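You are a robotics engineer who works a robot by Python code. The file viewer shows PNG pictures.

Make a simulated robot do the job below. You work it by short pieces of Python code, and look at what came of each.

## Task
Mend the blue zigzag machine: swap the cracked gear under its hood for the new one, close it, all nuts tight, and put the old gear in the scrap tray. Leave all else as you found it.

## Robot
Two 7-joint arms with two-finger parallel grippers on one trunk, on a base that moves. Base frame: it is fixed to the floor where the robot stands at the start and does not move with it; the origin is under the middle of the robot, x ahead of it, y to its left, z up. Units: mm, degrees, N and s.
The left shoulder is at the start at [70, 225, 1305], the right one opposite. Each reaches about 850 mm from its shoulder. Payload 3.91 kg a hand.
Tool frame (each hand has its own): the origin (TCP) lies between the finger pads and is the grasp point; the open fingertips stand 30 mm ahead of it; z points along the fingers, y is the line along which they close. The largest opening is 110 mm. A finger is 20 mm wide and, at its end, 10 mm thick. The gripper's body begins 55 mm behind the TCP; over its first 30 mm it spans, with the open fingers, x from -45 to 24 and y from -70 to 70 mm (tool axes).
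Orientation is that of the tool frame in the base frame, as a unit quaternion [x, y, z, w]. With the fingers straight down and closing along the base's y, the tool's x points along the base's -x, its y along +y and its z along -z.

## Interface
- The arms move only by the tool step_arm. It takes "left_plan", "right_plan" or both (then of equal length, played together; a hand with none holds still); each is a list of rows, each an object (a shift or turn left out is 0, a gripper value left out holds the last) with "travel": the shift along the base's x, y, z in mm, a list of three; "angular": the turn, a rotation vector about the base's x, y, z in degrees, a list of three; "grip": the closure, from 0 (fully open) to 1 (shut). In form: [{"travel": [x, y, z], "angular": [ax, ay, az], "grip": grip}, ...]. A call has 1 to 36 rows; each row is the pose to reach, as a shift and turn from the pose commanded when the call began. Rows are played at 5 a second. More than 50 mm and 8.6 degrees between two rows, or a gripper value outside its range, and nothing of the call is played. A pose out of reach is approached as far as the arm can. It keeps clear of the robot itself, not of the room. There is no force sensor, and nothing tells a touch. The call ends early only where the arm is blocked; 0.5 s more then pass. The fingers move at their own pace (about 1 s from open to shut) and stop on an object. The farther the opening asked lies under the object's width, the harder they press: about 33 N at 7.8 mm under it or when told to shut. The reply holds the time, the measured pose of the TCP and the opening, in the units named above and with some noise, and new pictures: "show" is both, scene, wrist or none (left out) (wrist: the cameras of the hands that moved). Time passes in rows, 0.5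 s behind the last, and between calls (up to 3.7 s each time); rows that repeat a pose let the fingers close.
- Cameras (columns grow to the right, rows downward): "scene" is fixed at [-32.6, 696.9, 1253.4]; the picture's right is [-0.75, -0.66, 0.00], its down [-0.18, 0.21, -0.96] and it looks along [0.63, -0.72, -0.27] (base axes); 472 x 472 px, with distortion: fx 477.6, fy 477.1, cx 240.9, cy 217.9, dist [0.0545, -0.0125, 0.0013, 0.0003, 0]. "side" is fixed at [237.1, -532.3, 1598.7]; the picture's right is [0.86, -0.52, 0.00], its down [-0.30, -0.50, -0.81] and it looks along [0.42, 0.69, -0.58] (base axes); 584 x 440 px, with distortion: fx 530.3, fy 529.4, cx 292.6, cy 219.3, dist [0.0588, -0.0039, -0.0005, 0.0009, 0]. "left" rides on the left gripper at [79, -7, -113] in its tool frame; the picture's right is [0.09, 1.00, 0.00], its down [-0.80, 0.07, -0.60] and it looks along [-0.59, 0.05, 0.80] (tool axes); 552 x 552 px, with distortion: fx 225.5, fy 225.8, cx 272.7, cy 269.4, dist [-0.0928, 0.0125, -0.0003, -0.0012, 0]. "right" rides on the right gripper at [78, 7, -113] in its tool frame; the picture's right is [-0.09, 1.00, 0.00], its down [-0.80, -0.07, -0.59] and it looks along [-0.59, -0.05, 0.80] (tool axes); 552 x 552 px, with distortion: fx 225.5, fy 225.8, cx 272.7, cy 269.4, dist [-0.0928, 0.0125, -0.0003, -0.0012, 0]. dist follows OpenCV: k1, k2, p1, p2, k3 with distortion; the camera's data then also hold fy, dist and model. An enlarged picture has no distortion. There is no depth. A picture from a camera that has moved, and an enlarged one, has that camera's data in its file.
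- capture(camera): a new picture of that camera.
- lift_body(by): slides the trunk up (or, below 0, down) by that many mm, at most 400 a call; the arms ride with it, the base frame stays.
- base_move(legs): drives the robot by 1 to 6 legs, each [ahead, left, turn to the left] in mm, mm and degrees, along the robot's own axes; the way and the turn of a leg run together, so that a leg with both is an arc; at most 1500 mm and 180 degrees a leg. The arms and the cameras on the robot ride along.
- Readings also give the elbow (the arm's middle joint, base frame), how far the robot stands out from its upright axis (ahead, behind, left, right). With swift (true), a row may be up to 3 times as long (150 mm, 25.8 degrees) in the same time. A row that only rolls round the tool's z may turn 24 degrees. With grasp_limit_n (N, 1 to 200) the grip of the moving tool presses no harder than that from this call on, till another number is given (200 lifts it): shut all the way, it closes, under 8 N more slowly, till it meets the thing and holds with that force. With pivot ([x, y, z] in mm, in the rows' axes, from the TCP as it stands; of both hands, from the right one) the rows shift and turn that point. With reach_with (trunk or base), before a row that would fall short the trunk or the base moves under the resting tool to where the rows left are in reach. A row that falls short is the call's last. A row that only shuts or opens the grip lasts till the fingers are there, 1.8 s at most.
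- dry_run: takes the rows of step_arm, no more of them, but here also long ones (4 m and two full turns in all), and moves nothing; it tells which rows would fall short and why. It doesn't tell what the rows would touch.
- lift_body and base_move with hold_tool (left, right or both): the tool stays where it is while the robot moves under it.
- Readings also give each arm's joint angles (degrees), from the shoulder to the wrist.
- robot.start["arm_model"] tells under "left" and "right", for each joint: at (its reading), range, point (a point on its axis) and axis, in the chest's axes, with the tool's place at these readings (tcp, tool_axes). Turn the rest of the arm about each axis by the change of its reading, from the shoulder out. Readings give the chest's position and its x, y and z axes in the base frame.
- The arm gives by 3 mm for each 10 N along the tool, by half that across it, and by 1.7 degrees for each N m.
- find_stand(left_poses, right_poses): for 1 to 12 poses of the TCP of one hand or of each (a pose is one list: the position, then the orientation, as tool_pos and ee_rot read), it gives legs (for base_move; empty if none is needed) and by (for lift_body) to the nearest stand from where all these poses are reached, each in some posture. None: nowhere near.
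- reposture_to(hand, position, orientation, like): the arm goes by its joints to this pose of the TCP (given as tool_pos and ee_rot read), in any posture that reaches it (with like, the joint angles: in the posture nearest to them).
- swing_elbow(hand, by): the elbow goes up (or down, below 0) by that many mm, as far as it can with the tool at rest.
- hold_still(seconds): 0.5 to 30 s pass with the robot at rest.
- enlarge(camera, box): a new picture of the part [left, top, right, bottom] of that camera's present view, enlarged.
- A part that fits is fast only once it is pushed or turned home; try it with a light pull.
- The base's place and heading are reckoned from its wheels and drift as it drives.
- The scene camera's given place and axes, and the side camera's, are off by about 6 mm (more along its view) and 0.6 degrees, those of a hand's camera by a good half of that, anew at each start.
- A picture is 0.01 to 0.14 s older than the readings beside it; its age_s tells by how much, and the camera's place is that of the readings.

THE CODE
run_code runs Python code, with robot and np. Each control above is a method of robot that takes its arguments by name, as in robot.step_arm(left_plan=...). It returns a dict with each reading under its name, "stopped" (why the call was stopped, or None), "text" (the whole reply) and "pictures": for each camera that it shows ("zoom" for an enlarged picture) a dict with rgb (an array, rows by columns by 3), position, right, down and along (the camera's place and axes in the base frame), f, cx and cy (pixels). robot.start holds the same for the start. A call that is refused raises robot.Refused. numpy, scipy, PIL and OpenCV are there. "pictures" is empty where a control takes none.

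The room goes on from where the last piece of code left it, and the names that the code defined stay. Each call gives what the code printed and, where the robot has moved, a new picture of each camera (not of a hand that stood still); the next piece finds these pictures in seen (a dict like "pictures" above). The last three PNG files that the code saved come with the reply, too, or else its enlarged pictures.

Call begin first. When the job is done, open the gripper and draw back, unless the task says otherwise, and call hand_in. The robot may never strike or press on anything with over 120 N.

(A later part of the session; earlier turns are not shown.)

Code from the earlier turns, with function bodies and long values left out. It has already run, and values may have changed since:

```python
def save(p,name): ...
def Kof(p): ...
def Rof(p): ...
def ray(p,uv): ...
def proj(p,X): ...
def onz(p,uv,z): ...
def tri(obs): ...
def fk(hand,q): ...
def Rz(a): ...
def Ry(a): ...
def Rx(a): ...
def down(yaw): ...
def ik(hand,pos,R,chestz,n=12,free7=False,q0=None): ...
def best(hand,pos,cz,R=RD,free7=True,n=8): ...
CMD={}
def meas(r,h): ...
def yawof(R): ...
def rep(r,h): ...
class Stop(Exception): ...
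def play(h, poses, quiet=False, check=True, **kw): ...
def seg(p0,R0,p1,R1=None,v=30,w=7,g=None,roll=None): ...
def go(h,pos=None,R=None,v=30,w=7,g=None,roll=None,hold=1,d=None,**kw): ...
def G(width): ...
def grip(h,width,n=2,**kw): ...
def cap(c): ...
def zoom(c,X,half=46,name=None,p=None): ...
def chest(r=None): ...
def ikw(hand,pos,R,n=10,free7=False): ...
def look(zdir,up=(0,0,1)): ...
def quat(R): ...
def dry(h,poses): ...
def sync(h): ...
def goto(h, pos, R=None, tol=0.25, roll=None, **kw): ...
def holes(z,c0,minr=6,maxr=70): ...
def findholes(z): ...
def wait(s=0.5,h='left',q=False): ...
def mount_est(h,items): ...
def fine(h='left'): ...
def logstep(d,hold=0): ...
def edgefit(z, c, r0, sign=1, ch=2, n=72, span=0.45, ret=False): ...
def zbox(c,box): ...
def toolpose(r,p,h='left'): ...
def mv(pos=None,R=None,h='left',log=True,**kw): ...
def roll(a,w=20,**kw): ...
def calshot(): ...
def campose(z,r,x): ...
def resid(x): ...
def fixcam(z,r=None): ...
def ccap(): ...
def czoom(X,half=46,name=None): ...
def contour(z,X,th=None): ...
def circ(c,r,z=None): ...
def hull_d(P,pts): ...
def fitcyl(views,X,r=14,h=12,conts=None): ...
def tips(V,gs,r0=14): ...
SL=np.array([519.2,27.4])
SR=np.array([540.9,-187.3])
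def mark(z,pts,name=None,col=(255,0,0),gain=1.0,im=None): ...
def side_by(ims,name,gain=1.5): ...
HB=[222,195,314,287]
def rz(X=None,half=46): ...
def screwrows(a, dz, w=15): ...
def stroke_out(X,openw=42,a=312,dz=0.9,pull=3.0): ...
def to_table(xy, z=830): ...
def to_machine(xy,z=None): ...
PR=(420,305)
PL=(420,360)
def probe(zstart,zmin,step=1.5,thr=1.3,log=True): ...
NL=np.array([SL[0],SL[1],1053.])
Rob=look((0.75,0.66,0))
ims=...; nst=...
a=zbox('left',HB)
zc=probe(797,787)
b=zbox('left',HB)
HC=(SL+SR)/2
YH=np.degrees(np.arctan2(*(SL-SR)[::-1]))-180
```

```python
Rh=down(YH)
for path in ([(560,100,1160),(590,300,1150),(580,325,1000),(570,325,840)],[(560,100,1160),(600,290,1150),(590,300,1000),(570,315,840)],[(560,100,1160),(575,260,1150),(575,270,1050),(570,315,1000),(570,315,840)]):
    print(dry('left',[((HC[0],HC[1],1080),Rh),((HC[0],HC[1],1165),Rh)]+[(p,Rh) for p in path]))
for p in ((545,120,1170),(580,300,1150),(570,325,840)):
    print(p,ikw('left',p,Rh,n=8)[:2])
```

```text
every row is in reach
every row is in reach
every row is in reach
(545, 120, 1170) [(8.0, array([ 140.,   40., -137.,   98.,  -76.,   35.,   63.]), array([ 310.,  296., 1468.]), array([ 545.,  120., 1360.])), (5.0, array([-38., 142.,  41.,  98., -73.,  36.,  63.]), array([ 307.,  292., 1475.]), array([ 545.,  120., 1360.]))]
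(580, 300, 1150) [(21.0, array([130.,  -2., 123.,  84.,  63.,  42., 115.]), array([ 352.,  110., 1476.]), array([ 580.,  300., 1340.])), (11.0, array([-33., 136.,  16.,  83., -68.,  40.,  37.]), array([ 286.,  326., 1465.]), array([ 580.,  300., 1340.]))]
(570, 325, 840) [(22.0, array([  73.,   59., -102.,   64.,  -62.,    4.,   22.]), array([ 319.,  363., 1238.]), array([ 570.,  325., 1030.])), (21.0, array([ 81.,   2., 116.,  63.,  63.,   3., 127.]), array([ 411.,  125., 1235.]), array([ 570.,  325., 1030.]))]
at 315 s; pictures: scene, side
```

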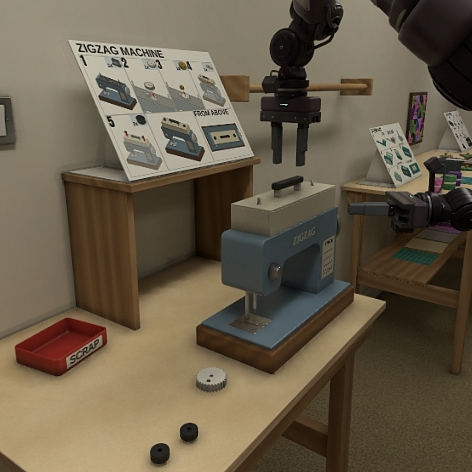

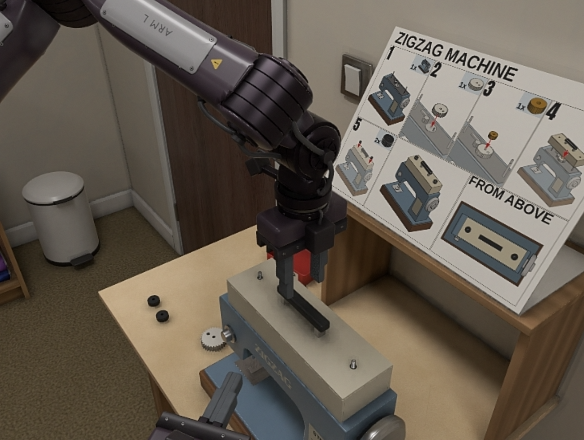

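```python
mv((HC[0],HC[1],1100),v=12); mv((HC[0],HC[1],1083),v=6)
H3=np.array([HC[0],HC[1],1050.])
a=zbox('left',[200,140,340,280]); b=rz(H3,80)
mv(g=1.0,hold=4)
SLt=np.r_[SL,1050]; SRt=np.r_[SR,1050]
hl0=czoom(SLt,46); 
mv(d=(0,0,6),v=2)
hl1=czoom(SLt,46)
side_by([a,b],'a.png'); side_by([hl0,hl1],'b.png'); side_by([rz(H3,150)],'c.png',1.2)
```

```text
t=316.2 cmd=[ 530.05  -79.95 1100.  ] yaw=-84.2 err=[ 0.99  0.83 -0.98 -0.15 -0.09  0.07] w=42.3 q=[126.9, 13.5, -128.8, 92.1, -59.5, 34.5, 91.6] cz=1291.9
t=317.3 cmd=[ 530.05  -79.95 1083.  ] yaw=-84.2 err=[ 0.72  1.35 -0.94 -0.13 -0.16  0.08] w=42.3 q=[124.2, 14.0, -128.1, 92.1, -59.7, 31.8, 91.5] cz=1292.4
t=319.1 cmd=[ 530.05  -79.95 1083.  ] yaw=-84.2 err=[ 1.01  0.44  0.89 -0.14 -0.02 -0.01] w=17.4 q=[124.3, 13.9, -128.1, 91.9, -59.9, 32.0, 91.4] cz=1292.4
t=320.2 cmd=[ 530.05  -79.95 1089.  ] yaw=-84.2 err=[ 0.27  0.15 -1.79 -0.02  0.03  0.01] w=17.4 q=[124.7, 13.8, -127.8, 91.8, -60.4, 32.5, 91.2] cz=1292.4
at 320 s; pictures: scene, left, side, a.png, b.png, c.png
```

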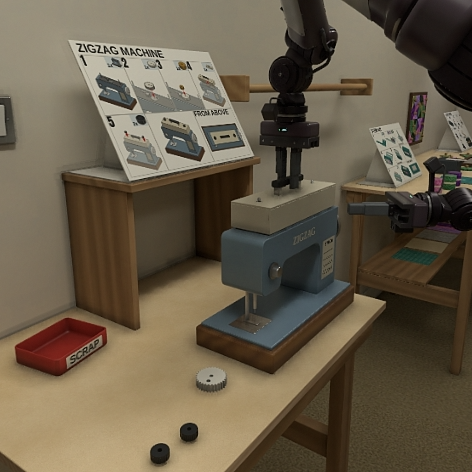

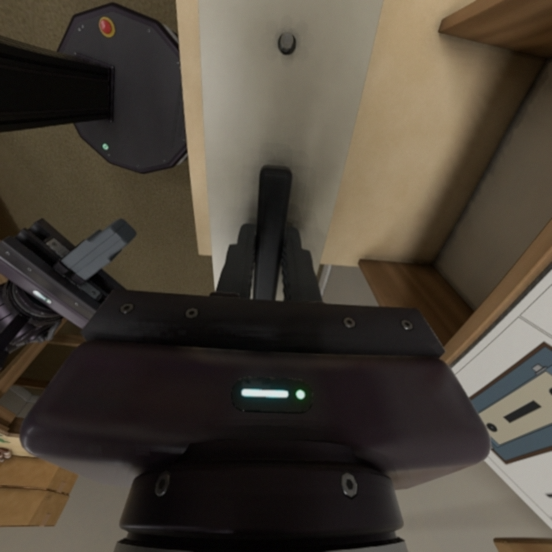

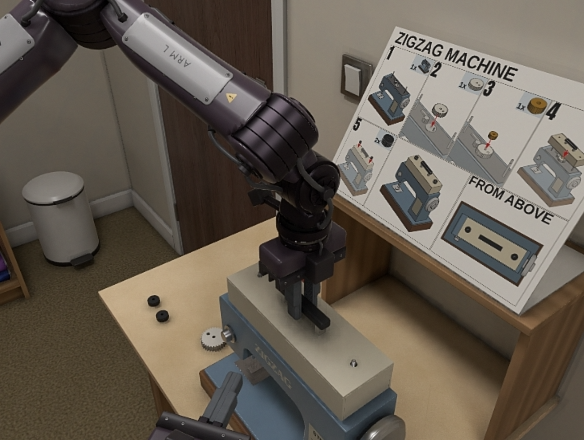

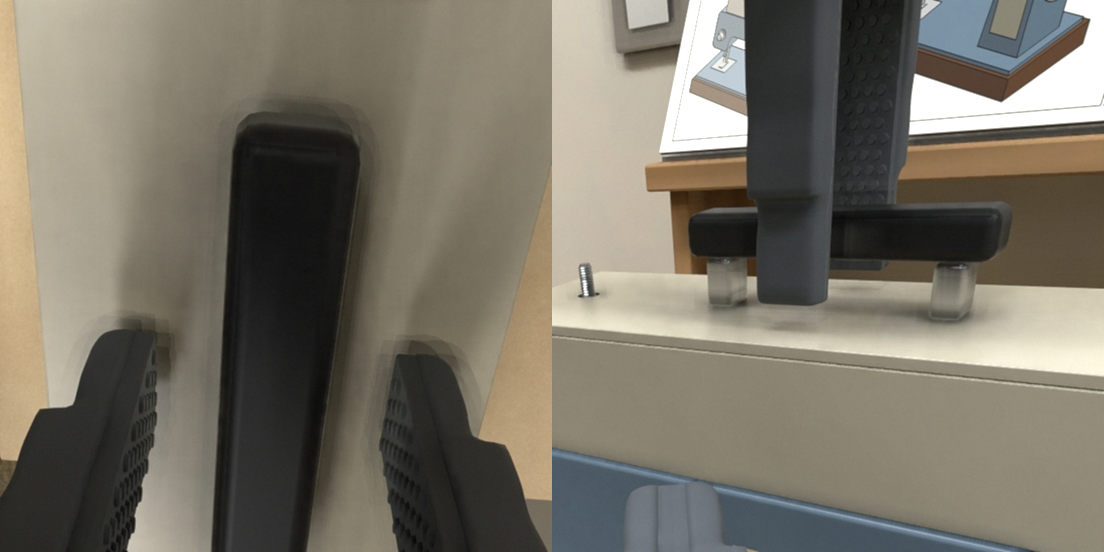

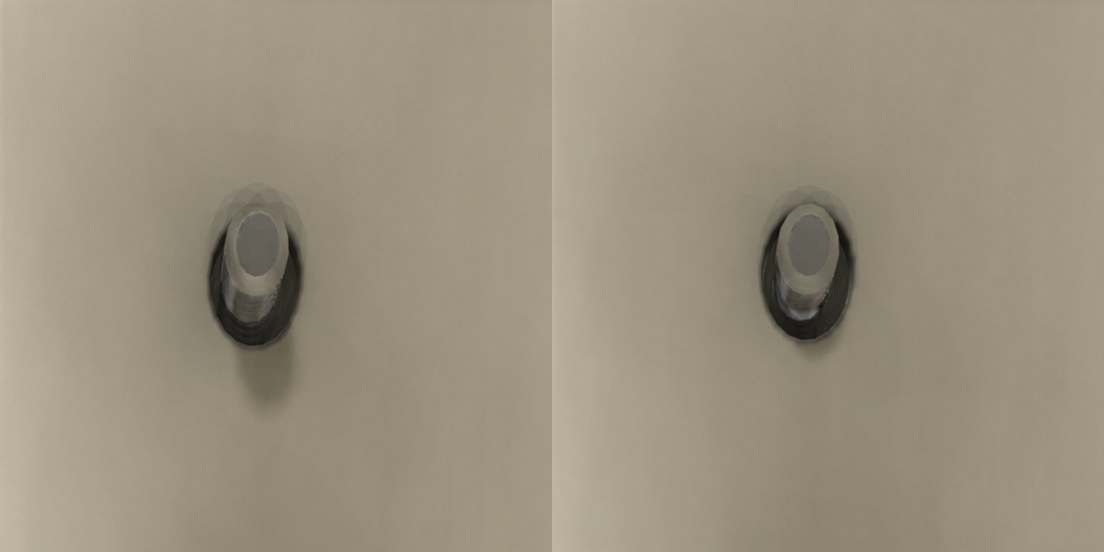

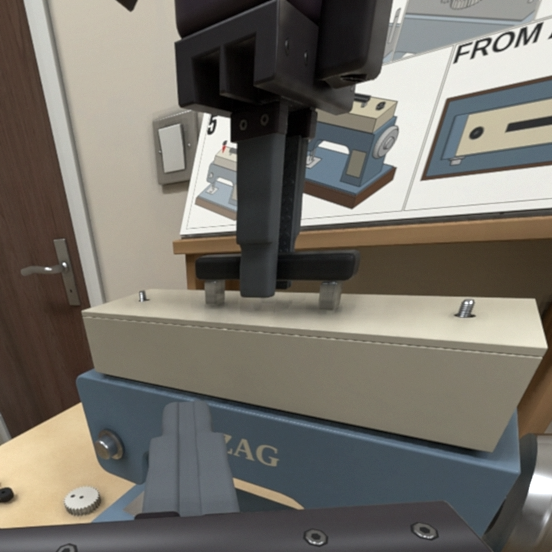

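```python
HLB=[240,0,332,92]
HREF={}
for zt in (1095,1110,1140,1170):
    mv((HC[0],HC[1],zt),v=5); HREF[zt]=(fixcam(zbox('left',HLB)),rz(H3,170))
side_by([HREF[k][0] for k in (1095,1110,1170)],'a.png'); side_by([HREF[k][1] for k in (1140,1170)],'b.png',1.2)
```

```text
t=321.1 cmd=[ 530.05  -79.95 1095.  ] yaw=-84.2 err=[-0.31 -1.65 -0.89 -0.02  0.02  0.01] w=17.4 q=[125.4, 13.9, -127.4, 91.8, -61.0, 33.2, 91.1] cz=1292.4
t=322.2 cmd=[ 530.05  -79.95 1110.  ] yaw=-84.2 err=[-1.67 -1.2   1.22 -0.12  0.04 -0.04] w=17.4 q=[127.0, 14.1, -126.7, 91.7, -62.4, 34.8, 90.5] cz=1292.4
t=323.9 cmd=[ 530.05  -79.95 1140.  ] yaw=-84.2 err=[ 1.41 -1.35 -0.41 -0.09  0.14  0.07] w=17.4 q=[129.8, 13.8, -125.8, 90.2, -65.0, 38.1, 88.7] cz=1292.4
t=325.7 cmd=[ 530.05  -79.95 1170.  ] yaw=-84.2 err=[ 0.59 -1.33 -0.62 -0.05  0.05 -0.03] w=17.4 q=[132.6, 13.4, -125.0, 88.8, -67.8, 41.5, 86.7] cz=1292.4
at 326 s; pictures: scene, left, side, a.png, b.png
```

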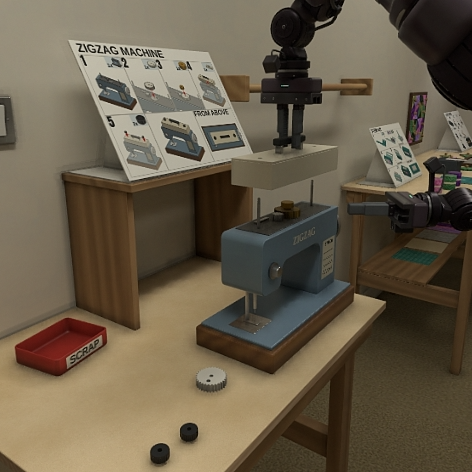

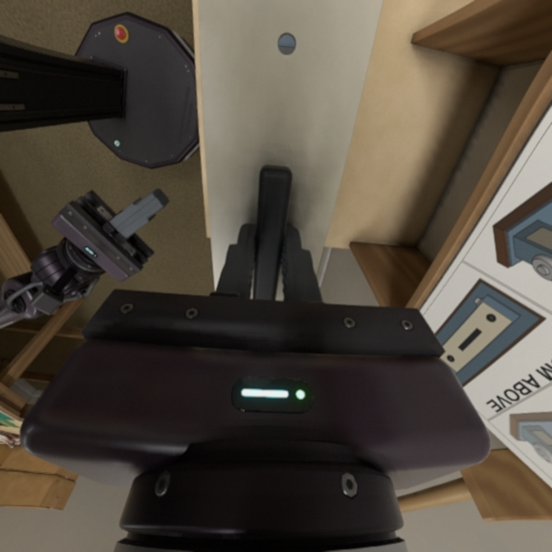

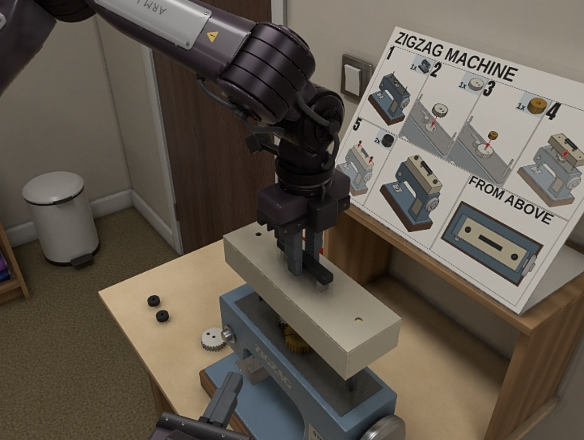

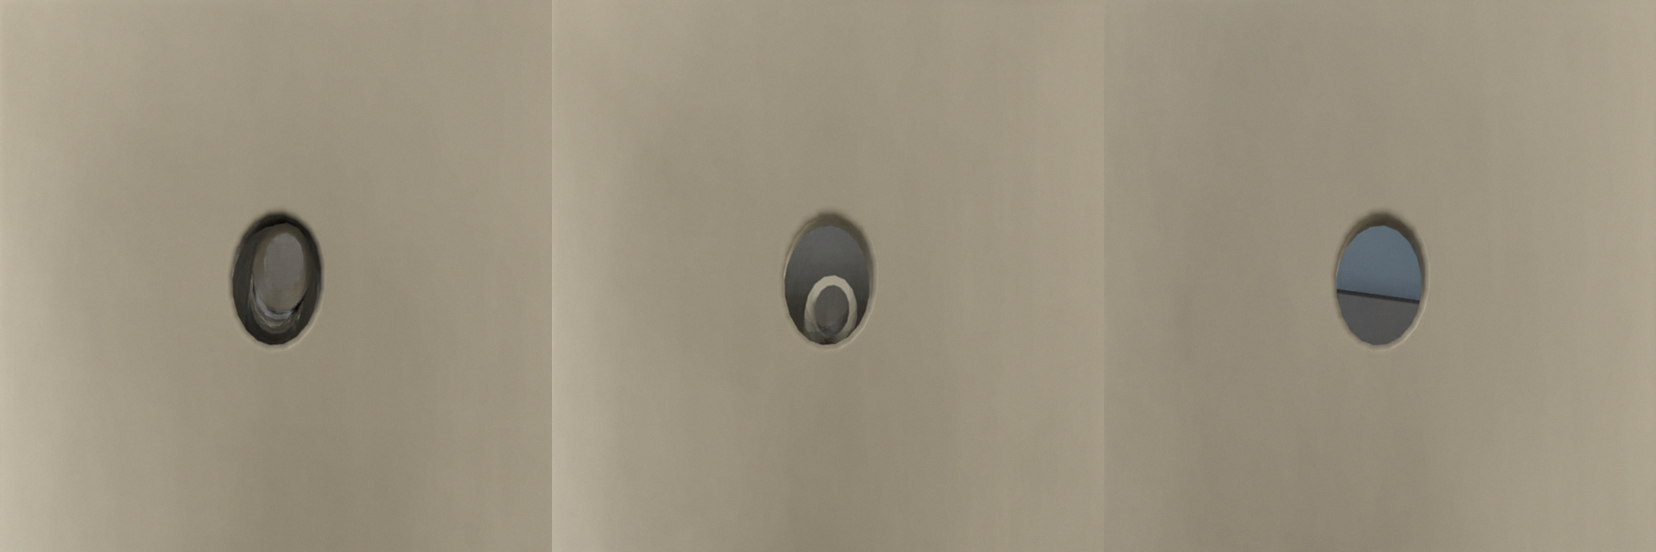

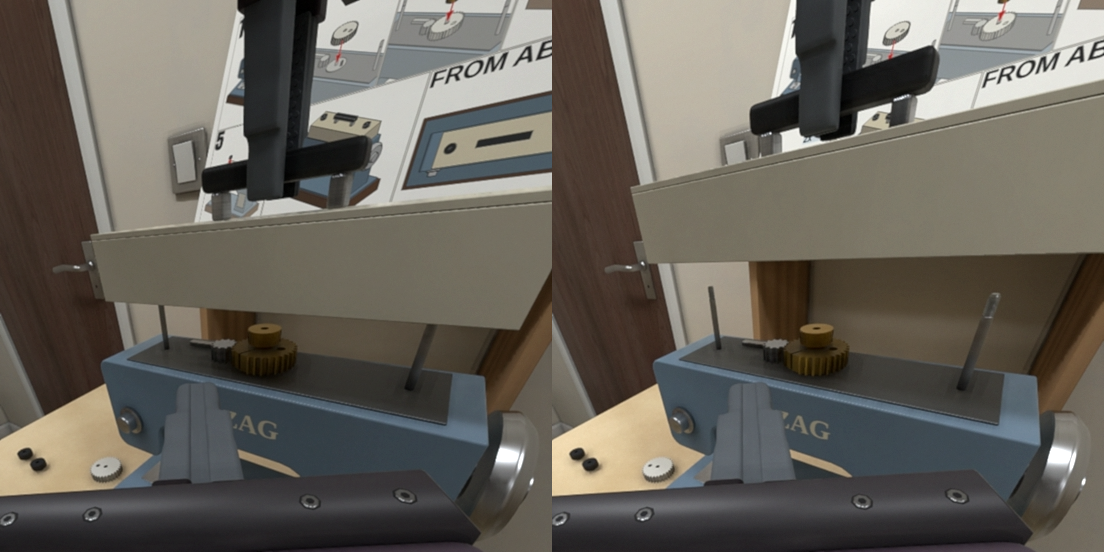

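```python
for p in ((560,100,1168),(582,265,1160),(580,280,1050),(570,315,1000)): mv(p,v=20,hold=0)
PH=(570,315)
mv((PH[0],PH[1],880),v=20)
zoom('scene',(570,315,800),130,'a.png');
```

```text
t=328.7 cmd=[ 560.  100. 1168.] yaw=-84.2 err=[ 0.19 -1.76  1.14 -0.13 -0.   -0.03] w=17.4 q=[141.1, 34.2, -139.7, 95.6, -70.4, 38.4, 65.8] cz=1291.2
t=331.1 cmd=[ 582.  265. 1160.] yaw=-84.2 err=[ 0.45 -0.55  0.69  0.05 -0.2  -0.14] w=17.4 q=[142.5, 48.8, -147.8, 83.8, -80.0, 32.5, 37.0] cz=1291.6
t=333.4 cmd=[ 580.  280. 1050.] yaw=-84.2 err=[ 1.34  0.14 -0.81 -0.03 -0.12  0.03] w=17.4 q=[125.1, 58.4, -137.7, 84.8, -74.5, 18.8, 37.4] cz=1292.5
t=334.8 cmd=[ 570.  315. 1000.] yaw=-84.2 err=[ 1.76  0.    0.21 -0.07 -0.13 -0.04] w=17.4 q=[116.2, 64.2, -132.7, 82.2, -72.4, 13.3, 31.8] cz=1292.4
t=336.5 cmd=[570. 315. 880.] yaw=-84.2 err=[ 1.29  0.32  0.47  0.02 -0.19 -0.15] w=17.4 q=[93.4, 60.7, -125.7, 74.3, -58.2, 9.9, 31.8] cz=1291.5
at 337 s; pictures: scene, right, left, side, a.png
```

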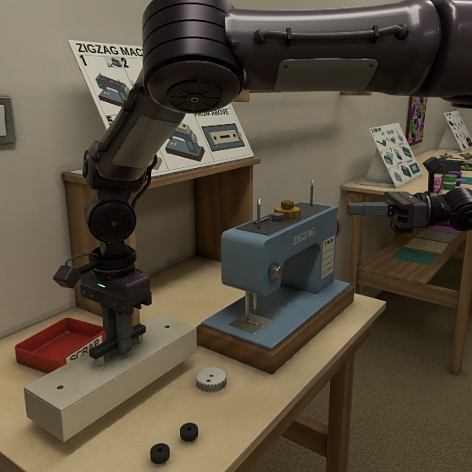

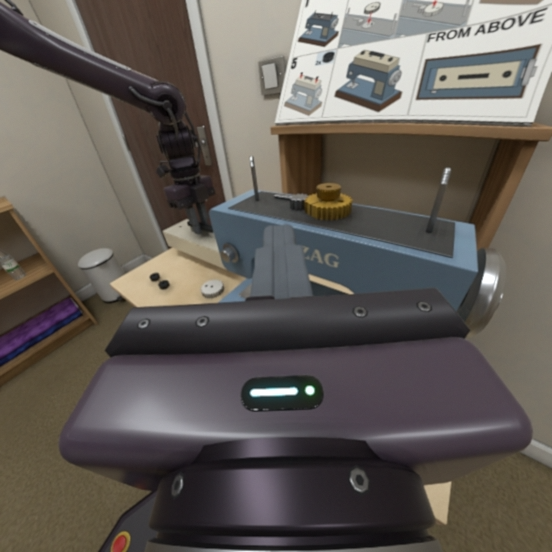

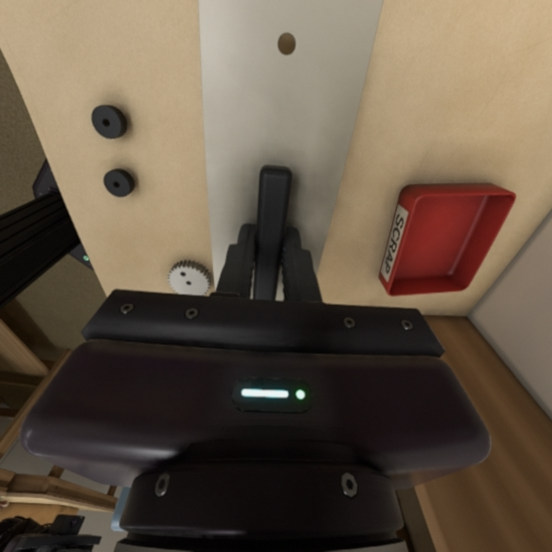

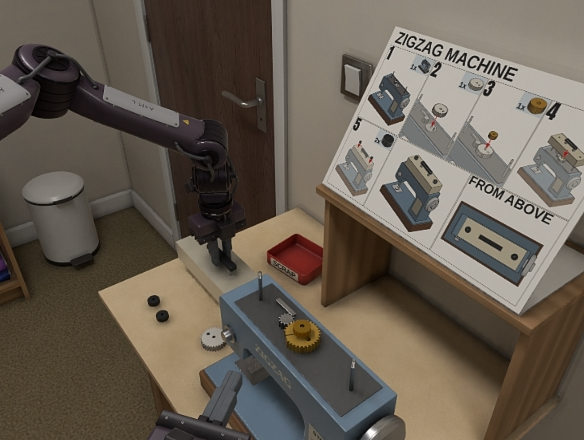

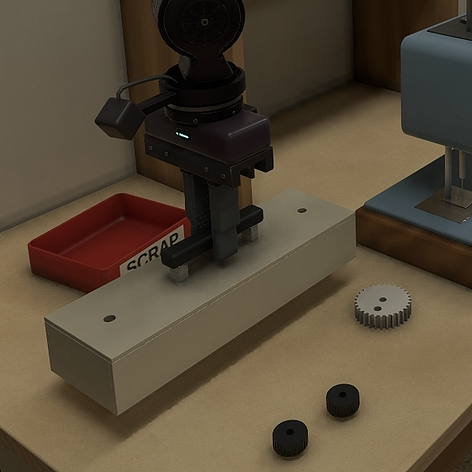

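```python
PH=(595,315)
mv((PH[0],PH[1],870),v=10)
zc=probe(860,838,step=2,thr=1.5); print('contact',zc)
```

```text
t=337.7 cmd=[595. 315. 870.] yaw=-84.2 err=[ 0.28 -1.48  0.79 -0.04 -0.1  -0.1 ] w=17.4 q=[90.2, 55.2, -125.3, 66.0, -57.0, 13.5, 30.7] cz=1291.5
t=338.5 cmd=[595. 315. 860.] yaw=-84.2 err=[ 0.08 -0.86 -0.48  0.07 -0.11 -0.04] w=17.4 q=[88.5, 54.5, -125.1, 64.7, -55.7, 13.6, 30.8] cz=1291.5
t=339.1 cmd=[595. 315. 858.] yaw=-84.2 err=[ 0.01 -0.84 -1.95  0.02 -0.15  0.1 ] w=17.4 q=[88.1, 54.2, -125.1, 64.4, -55.4, 13.7, 30.8] cz=1291.5
t=339.7 cmd=[595. 315. 856.] yaw=-84.2 err=[ 0.5  -0.08 -0.56  0.05 -0.22 -0.02] w=17.4 q=[87.8, 54.0, -125.1, 63.9, -55.2, 13.9, 30.7] cz=1291.5
t=340.1 cmd=[595. 315. 854.] yaw=-84.2 err=[ 0.42 -0.77  0.43 -0.08 -0.19 -0.1 ] w=17.4 q=[87.5, 53.8, -125.0, 63.7, -55.0, 13.9, 30.8] cz=1291.5
t=340.8 cmd=[595. 315. 852.] yaw=-84.2 err=[ 1.02 -0.92 -1.25  0.02 -0.08 -0.1 ] w=17.4 q=[87.0, 53.6, -125.0, 63.3, -54.6, 14.0, 30.7] cz=1291.5
t=341.3 cmd=[595. 315. 850.] yaw=-84.2 err=[-0.14 -0.39 -1.17 -0.   -0.19 -0.05] w=17.4 q=[86.8, 53.6, -125.0, 63.3, -54.4, 13.9, 30.8] cz=1291.5
t=341.8 cmd=[595. 315. 848.] yaw=-84.2 err=[ 0.11 -0.45 -0.17 -0.1  -0.1  -0.2 ] w=17.4 q=[86.6, 53.4, -124.9, 62.9, -54.3, 14.2, 30.6] cz=1291.5
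t=342.3 cmd=[595. 315. 846.] yaw=-84.2 err=[ 0.01 -0.86  1.72 -0.11  0.01 -0.2 ] w=17.4 q=[86.5, 53.2, -124.9, 62.6, -54.4, 14.4, 30.6] cz=1291.6
contact 847.7249707143347
at 342 s; pictures: scene, left, side
```

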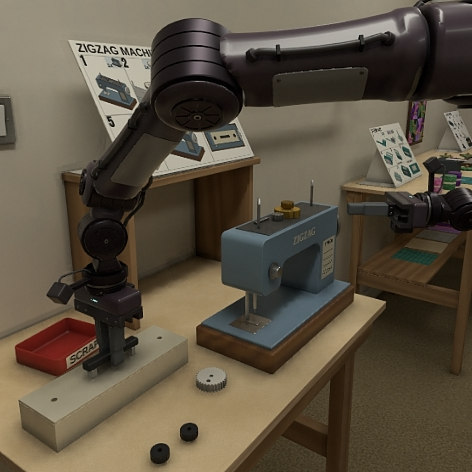

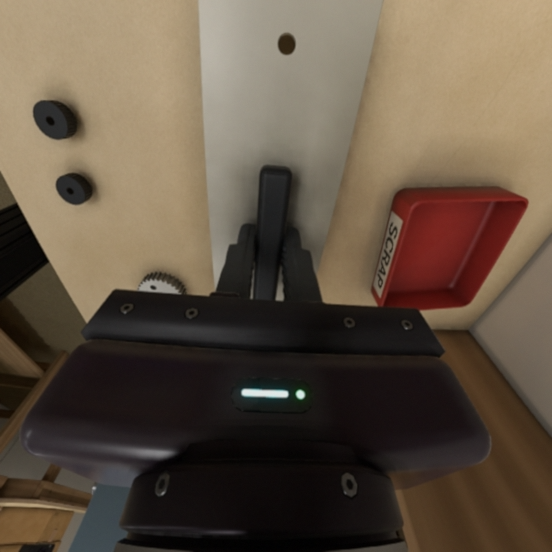

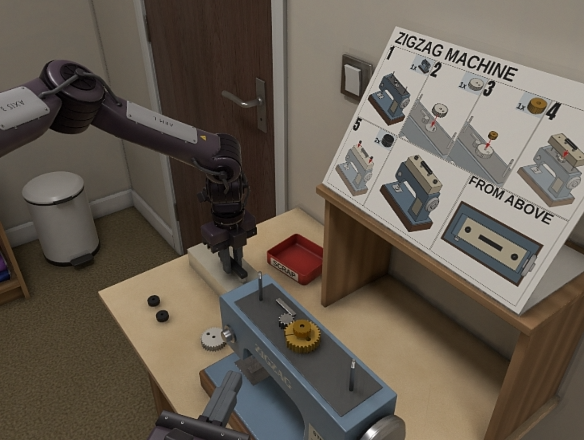

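```python
mv((PH[0],PH[1],847)); HT0=fixcam(zbox('left',HLB)); mv(g=G(44),hold=3); HT1=fixcam(zbox('left',HLB)); mv(d=(0,0,55),v=12)
roll(-10-YH)
print(tri([(seen['side'],(302,326)),(seen['right'],(329,186))]))
to_machine((528,-70),1110)
BN=np.array([528,-72,1030.])
VB=[czoom(BN,70)]
for i in range(3):
    roll(-90); VB.append(czoom(BN,70))
side_by([np.vstack([VB[0]['rgb'],VB[2]['rgb']]),np.vstack([VB[1]['rgb'],VB[3]['rgb']])],'a.png',1.3)
side_by([HT0,HT1,rz(BN,60)],'b.png',1.3)
```

```text
t=343.2 cmd=[595. 315. 847.] yaw=-84.2 err=[-0.   -0.71  0.72 -0.11  0.04 -0.18] w=17.4 q=[86.5, 53.3, -124.9, 62.6, -54.4, 14.4, 30.6] cz=1291.5
t=344.8 cmd=[595. 315. 847.] yaw=-84.2 err=[ 0.85  0.31  0.78 -0.2   0.05 -0.08] w=43.9 q=[86.3, 53.0, -124.9, 62.2, -54.4, 14.7, 30.5] cz=1291.5
t=346.3 cmd=[595. 315. 902.] yaw=-84.2 err=[ 0.76 -0.32  0.19 -0.13 -0.   -0.06] w=43.9 q=[94.0, 57.3, -123.6, 68.1, -62.1, 12.9, 29.3] cz=1291.5
t=347.7 cmd=[595. 315. 902.] yaw=-10.0 err=[-0.49 -0.66 -0.1   0.2   0.14 -0.06] w=43.9 q=[86.4, 59.1, -109.7, 66.6, -68.2, 6.9, 99.3] cz=1287.9
(array([ 518.97,  -91.69, 1034.98]), array([0.61, 0.61]))
t=356.1 cmd=[ 528.  -70. 1110.] yaw=-10.0 err=[ 0.29  1.38  0.16  0.2   0.04 -0.22] w=43.9 q=[121.5, 18.8, -118.6, 91.3, -72.1, 29.0, 159.5] cz=1292.6
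t=357.6 cmd=[ 528.  -70. 1110.] yaw=-100.0 err=[ 0.37  1.1  -0.01  0.09 -0.11 -0.18] w=43.9 q=[129.7, 14.5, -130.3, 94.1, -58.7, 35.9, 75.9] cz=1292.4
t=359.1 cmd=[ 528.  -70. 1110.] yaw=170.0 err=[ 0.33 -0.87 -0.31 -0.01 -0.01 -0.18] w=43.9 q=[128.5, 14.9, -128.9, 93.4, -60.3, 35.3, -15.0] cz=1291.4
t=360.7 cmd=[ 528.  -70. 1110.] yaw=80.0 err=[-0.11 -0.71 -0.58  0.12  0.09 -0.24] w=43.9 q=[128.6, 14.7, -128.7, 93.2, -60.9, 35.6, -105.3] cz=1290.3
at 361 s; pictures: scene, right, left, side, a.png, b.png
```

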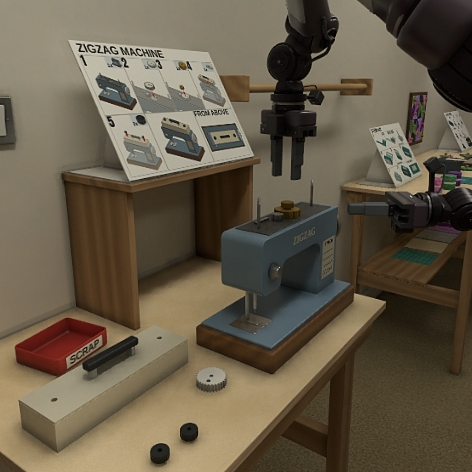

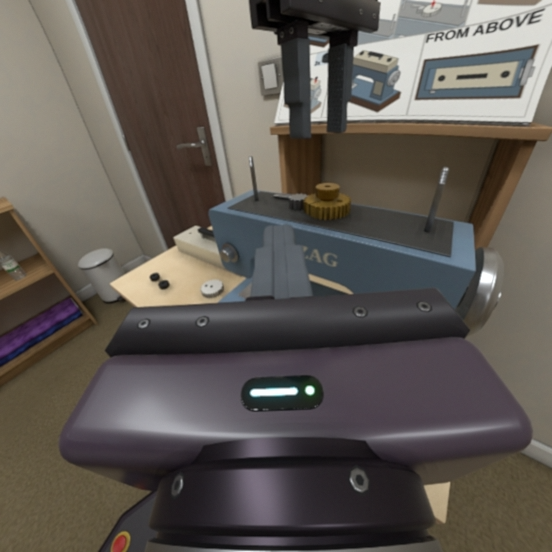

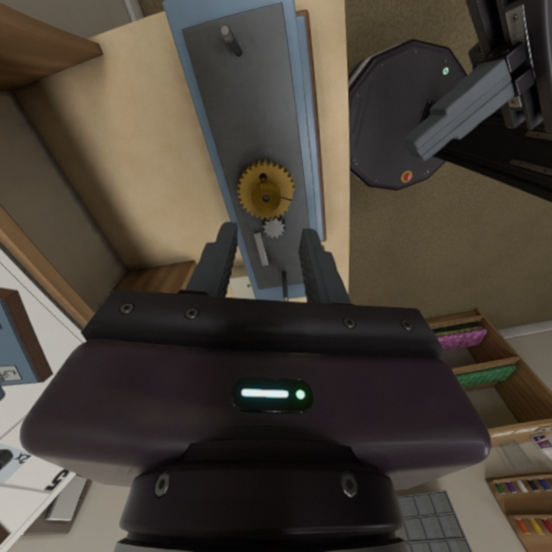

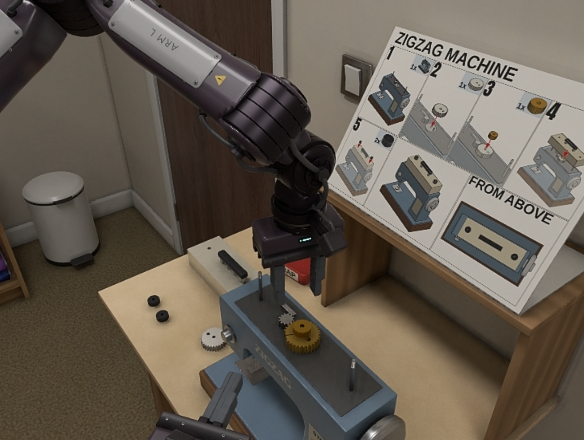

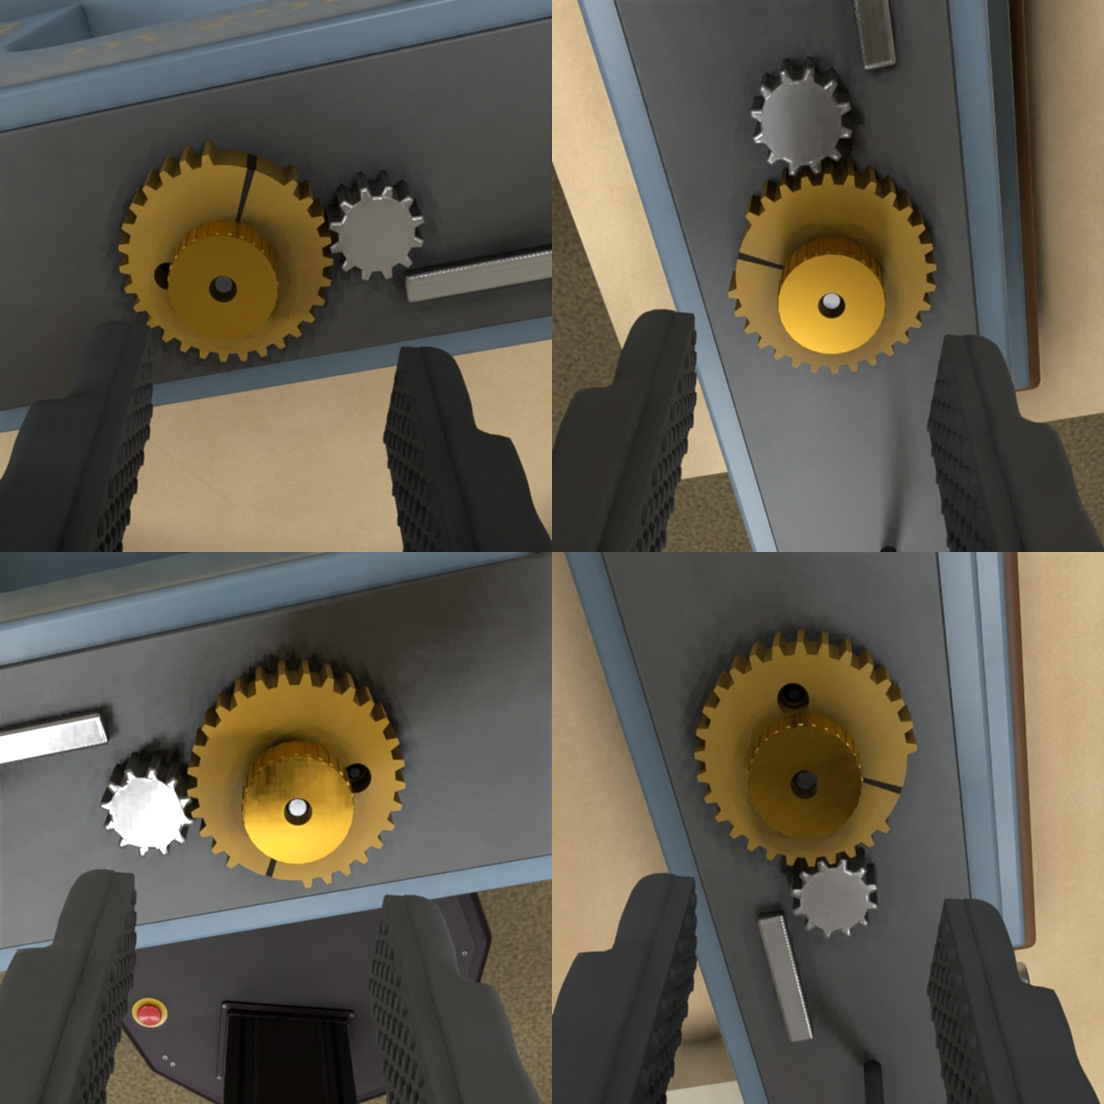

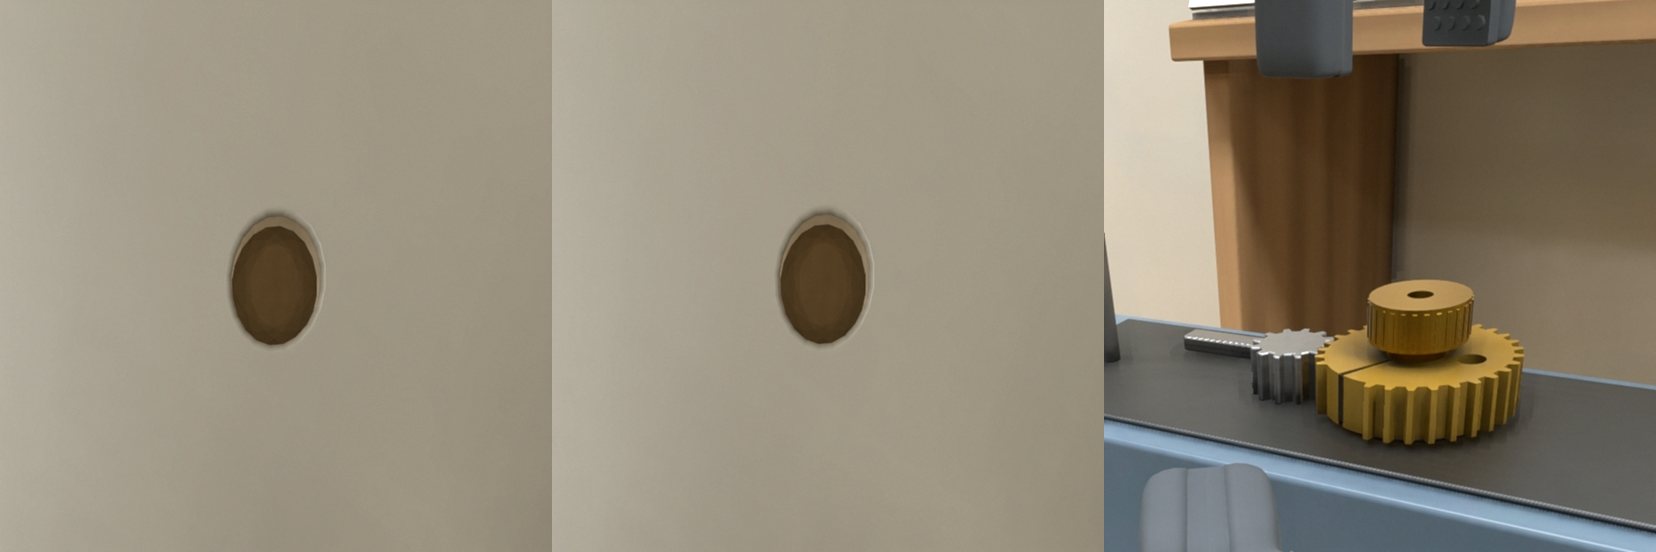

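```python
st=tips(VB,[(223,285),(831-552,301),(297,807-552),(806-552,779-552)],r0=8); print('stud',st)
print('nut top hole',tri(list(zip(VB,[(223,289),(831.5-552,305.5),(297.5,811.5-552),(805.5-552,784.5-552)]))))
e=edgefit(VB[3],(793-552,696-552),15,ch=0); print(e)
e2=edgefit(VB[2],(356,777-552),15,ch=0); print(e2)
ph=tri([(VB[3],e[0]),(VB[2],e2[0])]); print('pin hole',ph)
print('crack top',tri([(VB[0],(251,167)),(VB[1],(738-552,257)),(VB[2],(270,875-552)),(VB[3],(902-552,789-552))]))
pin=[(376,236),(801-552,124),(147,815-552),(835-552,900-552)]
print('pinion',tri(list(zip(VB,pin))))
for i,z in enumerate(VB[1:3]):
    e=edgefit(z,[(831-552,303),(298,810-552)][i],53,sign=-1,ch=0,span=0.15); print(e, e[1]*np.dot(st[0]-z['position'],z['along'])/z['f'])
```

```text
(array([223.18, 284.52]), array([7.21, 8.53]), np.float64(0.09948267525537347))
   (array([279.16, 300.73]), array([7.36, 8.35]), np.float64(0.03073181182219642))
   (array([297.23, 255.16]), array([8.22, 8.69]), np.float64(0.04827702754016805))
   (array([253.15, 228.06]), array([8.2 , 8.96]), np.float64(0.14967568079033722))
stud (array([ 530.41,  -80.71, 1023.82]), array([0.77, 0.49, 0.42, 0.52]))
nut top hole (array([ 530.4 ,  -80.66, 1026.61]), array([0.73, 0.47, 0.38, 0.6 ]))
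(array([240.76, 147.4 ]), array([15.77, 16.84]), np.float64(0.05277326891708067))
(array([356.1 , 225.63]), array([14.18, 14.98]), np.float64(0.09029355512293086))
pin hole (array([ 531.52,  -95.64, 1010.61]), array([0.14, 0.14]))
crack top (array([ 507.21,  -72.04, 1011.04]), array([0.35, 0.2 , 0.16, 0.49]))
pinion (array([ 526.58,  -42.13, 1010.05]), array([0.9 , 0.69, 0.49, 0.7 ]))
(array([279.16, 303.63]), array([49.68, 53.27]), np.float64(0.08069173292257181)) [12.39 13.28]
(array([297.41, 257.37]), array([53.73, 55.59]), np.float64(0.20000442175623462)) [12.84 13.28]
at 361 s; pictures: none, as the robot has not moved
```

```python
SC=np.array([530.3,-80.4]); BN=np.array([SC[0],SC[1],1022.])
mv((SC[0],SC[1],1075),g=G(42)); roll(-42)
mv((SC[0],SC[1],1058),v=8); mv((SC[0],SC[1],1046),v=5)
B_ref0=rz(BN)
side_by([zbox('left',HB),B_ref0],'a.png')
```

```text
t=362.2 cmd=[ 530.3  -80.4 1075. ] yaw=80.0 err=[ 0.09 -0.6   0.5   0.07  0.06 -0.2 ] w=41.7 q=[124.0, 12.9, -129.2, 91.7, -58.5, 32.1, -103.8] cz=1290.3
t=363.3 cmd=[ 530.3  -80.4 1075. ] yaw=38.0 err=[ 0.82  0.15  0.49  0.16  0.06 -0.38] w=41.7 q=[124.4, 12.7, -129.9, 91.8, -57.8, 32.4, -145.7] cz=1292.0
t=364.7 cmd=[ 530.3  -80.4 1058. ] yaw=38.0 err=[-0.22  0.58  0.59  0.13  0.05 -0.16] w=41.7 q=[122.5, 12.6, -130.4, 91.8, -56.7, 30.6, -145.1] cz=1292.0
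t=365.8 cmd=[ 530.3  -80.4 1046. ] yaw=38.0 err=[ 0.   -0.49  0.59  0.15  0.17 -0.04] w=41.7 q=[121.1, 12.2, -130.8, 91.4, -55.9, 29.4, -144.8] cz=1292.0
at 366 s; pictures: scene, left, side, a.png
```

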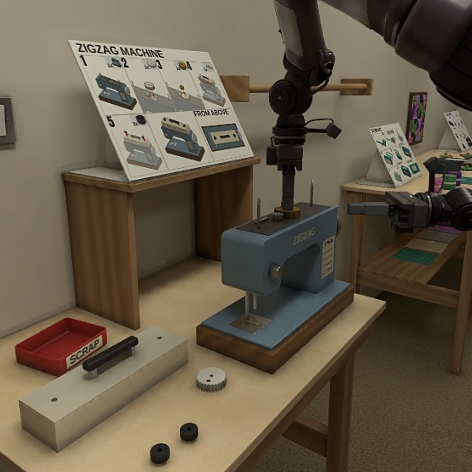

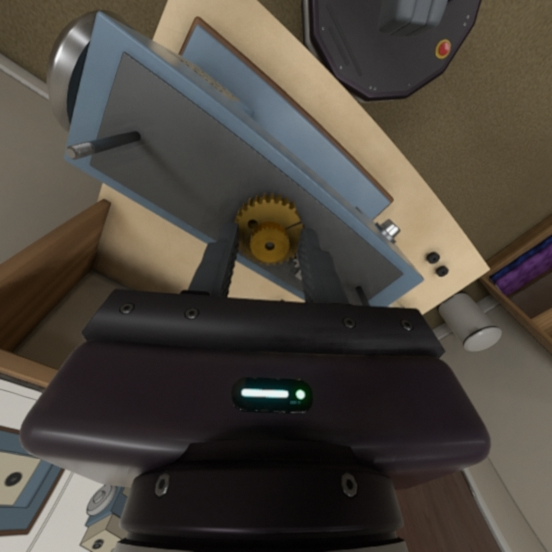

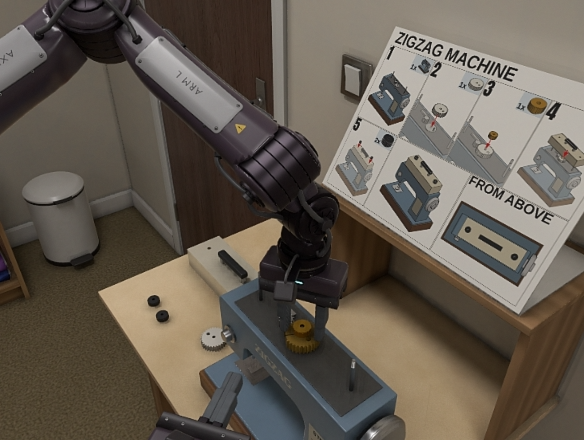

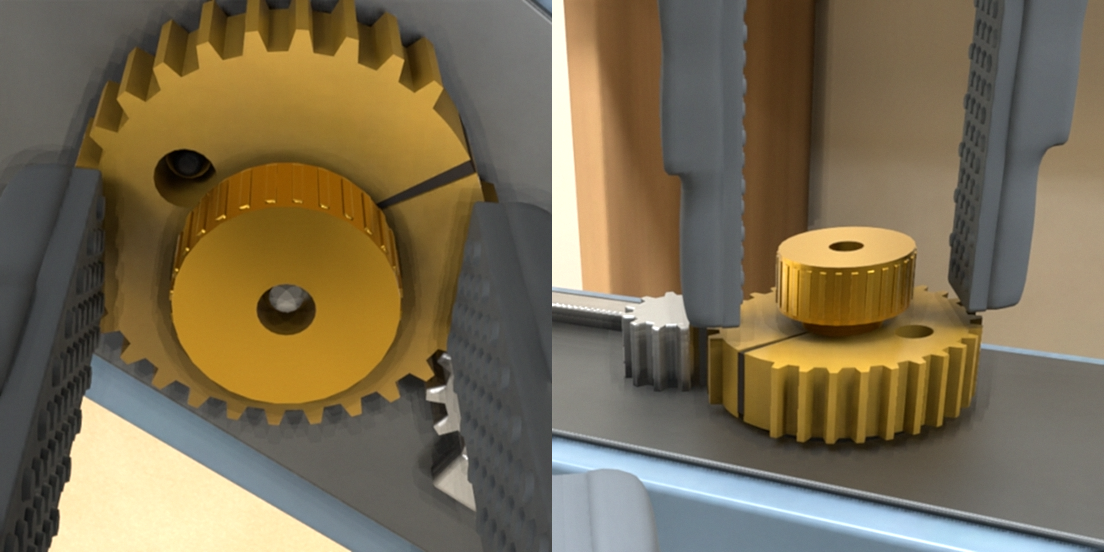

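```python
mv((SC[0]-0.2,SC[1]+0.3,1045.7),log=False)
mv(g=1.0,hold=3); roll(6,w=3); roll(6,w=3); roll(20,w=10); a=rz(BN)
play('left',screwrows(275,0.9),quiet=True); mv(hold=0); b=rz(BN)
side_by([B_ref0,a,b],'a.png')
```

```text
t=367.9 cmd=[ 530.1  -80.1 1045.7] yaw=38.0 err=[ 0.23 -0.39  1.57  0.23  0.17 -0.31] w=23.4 q=[121.1, 12.2, -130.8, 91.5, -56.0, 29.4, -144.9] cz=1292.0
t=368.8 cmd=[ 530.1  -80.1 1045.7] yaw=44.0 err=[ 0.33 -0.17  1.55  0.14  0.15 -0.34] w=23.4 q=[120.4, 12.8, -129.8, 91.3, -57.2, 28.9, -139.8] cz=1292.0
t=369.7 cmd=[ 530.1  -80.1 1045.7] yaw=50.0 err=[ 0.58  0.05  1.07  0.1   0.23 -0.35] w=23.4 q=[119.7, 13.1, -128.8, 90.9, -58.4, 28.4, -134.4] cz=1292.0
t=370.6 cmd=[ 530.1  -80.1 1045.7] yaw=70.0 err=[-0.23 -0.01  1.05  0.15  0.3  -0.2 ] w=23.4 q=[117.3, 14.6, -125.3, 90.0, -62.3, 26.4, -116.3] cz=1292.0
t=375.6 cmd=[ 530.1  -80.1 1046.6] yaw=-15.0 err=[-0.12  0.52  0.24  0.05  0.07 -0.05] w=23.3 q=[109.9, 18.3, -114.4, 88.0, -72.7, 19.4, 153.8] cz=1292.0
at 376 s; pictures: scene, left, side, a.png
```

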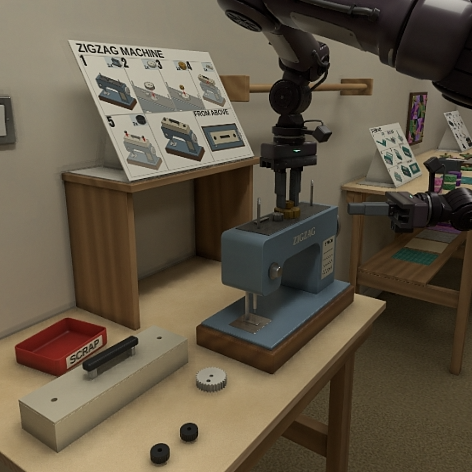

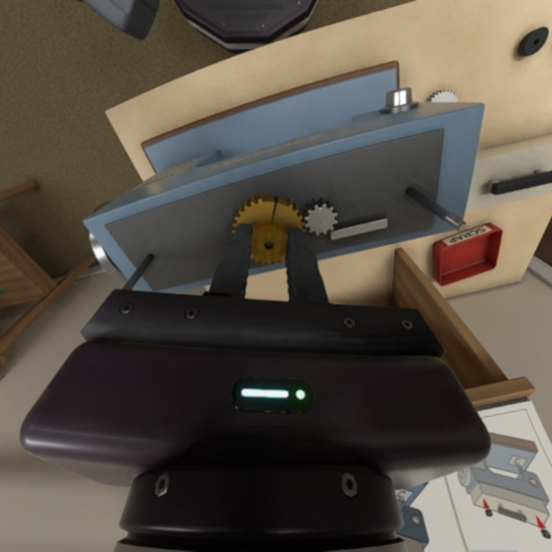

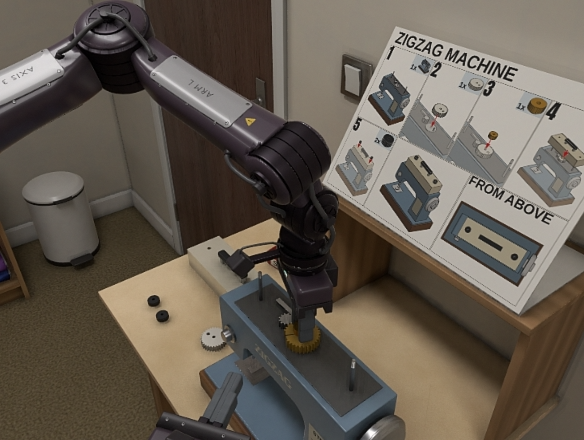

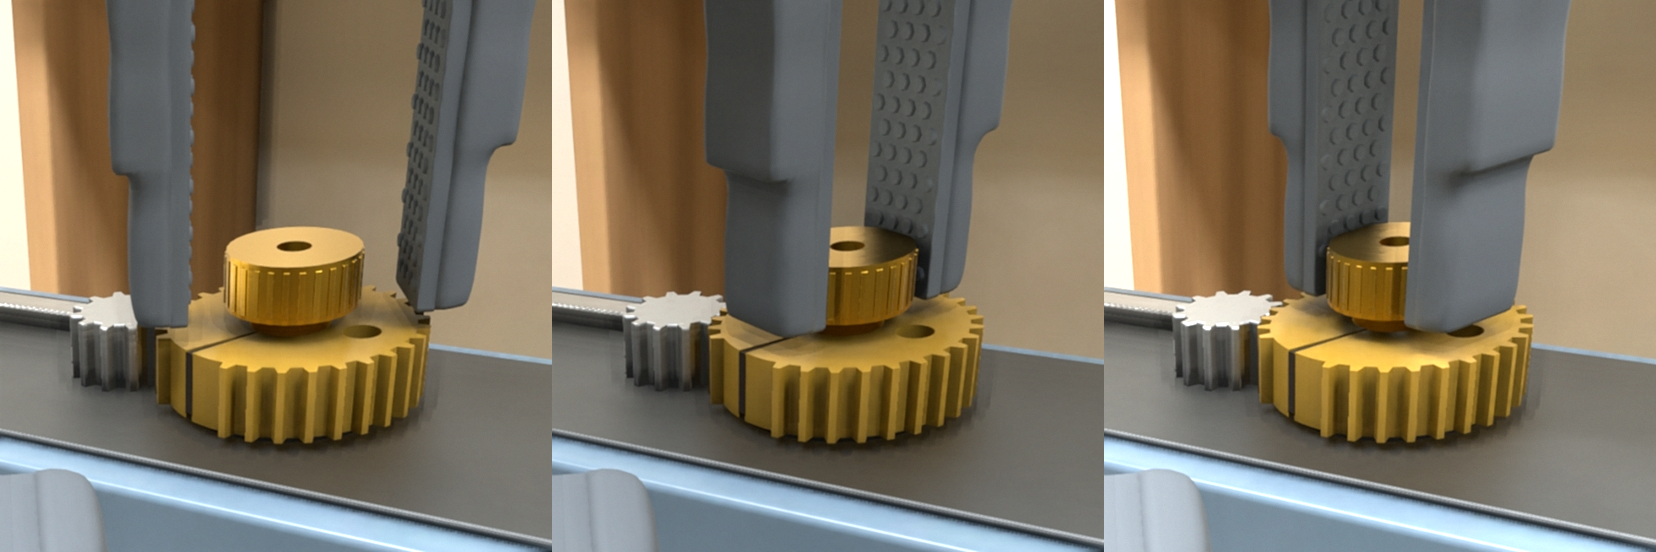

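```python
ims=[]; nst=1
for k in range(6):
    z0,z1,e=stroke_out(BN,pull=3.0 if nst>=2 else 0.0); nst+=1; ims+=[np.vstack([z0['rgb'][170:400,170:430],z1['rgb'][170:400,170:430]])]
    if nst>=3:
        if e>-1.7: print('free after',nst); break
        mv(d=(0,0,-3),log=False)
side_by(ims,'a.png')
```

```text
t=387.2 cmd=[ 530.1  -80.1 1047.5] yaw=-15.0 err=[ 0.14 -0.72 -0.92  0.14 -0.22  0.13] w=23.2 q=[110.0, 18.2, -114.5, 88.4, -72.6, 18.9, 154.4] cz=1292.4
t=388.1 cmd=[ 530.1  -80.1 1047.5] yaw=-15.0 err=[ 0.08 -0.73 -0.95  0.19 -0.25  0.12] w=23.2 q=[110.0, 18.2, -114.5, 88.4, -72.6, 18.9, 154.4] cz=1292.4
t=399.5 cmd=[ 530.1  -80.1 1048.4] yaw=-15.0 err=[-0.34 -0.24  0.63  0.4   0.04 -0.13] w=23.0 q=[108.4, 18.5, -112.0, 87.3, -75.1, 17.9, 152.9] cz=1291.7
t=400.4 cmd=[ 530.1  -80.1 1051.4] yaw=-15.0 err=[-0.34 -0.27 -2.36  0.41  0.02 -0.26] w=23.0 q=[109.2, 18.4, -113.1, 88.0, -74.0, 18.4, 153.5] cz=1293.8
t=412.7 cmd=[ 530.1  -80.1 1049.3] yaw=-15.0 err=[ 0.98 -0.91  0.08  0.07 -0.06  0.09] w=23.0 q=[110.6, 18.3, -114.6, 88.4, -72.7, 19.7, 154.2] cz=1291.9
t=413.6 cmd=[ 530.1  -80.1 1052.3] yaw=-15.0 err=[ 1.01 -0.89 -2.93  0.07 -0.05  0.07] w=23.0 q=[110.6, 18.4, -114.5, 88.6, -72.8, 19.6, 154.3] cz=1290.5
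t=426.0 cmd=[ 530.1  -80.1 1050.2] yaw=-15.0 err=[ 1.14  0.16  0.71  0.21  0.31 -0.08] w=23.1 q=[110.7, 17.9, -114.8, 87.8, -72.8, 20.4, 153.8] cz=1289.8
t=426.9 cmd=[ 530.1  -80.1 1053.2] yaw=-15.0 err=[ 1.27 -0.92  0.39  0.2   0.27 -0.17] w=23.1 q=[111.0, 18.0, -114.6, 87.8, -73.1, 20.5, 153.7] cz=1289.8
free after 5
at 427 s; pictures: scene, left, side, a.png
```

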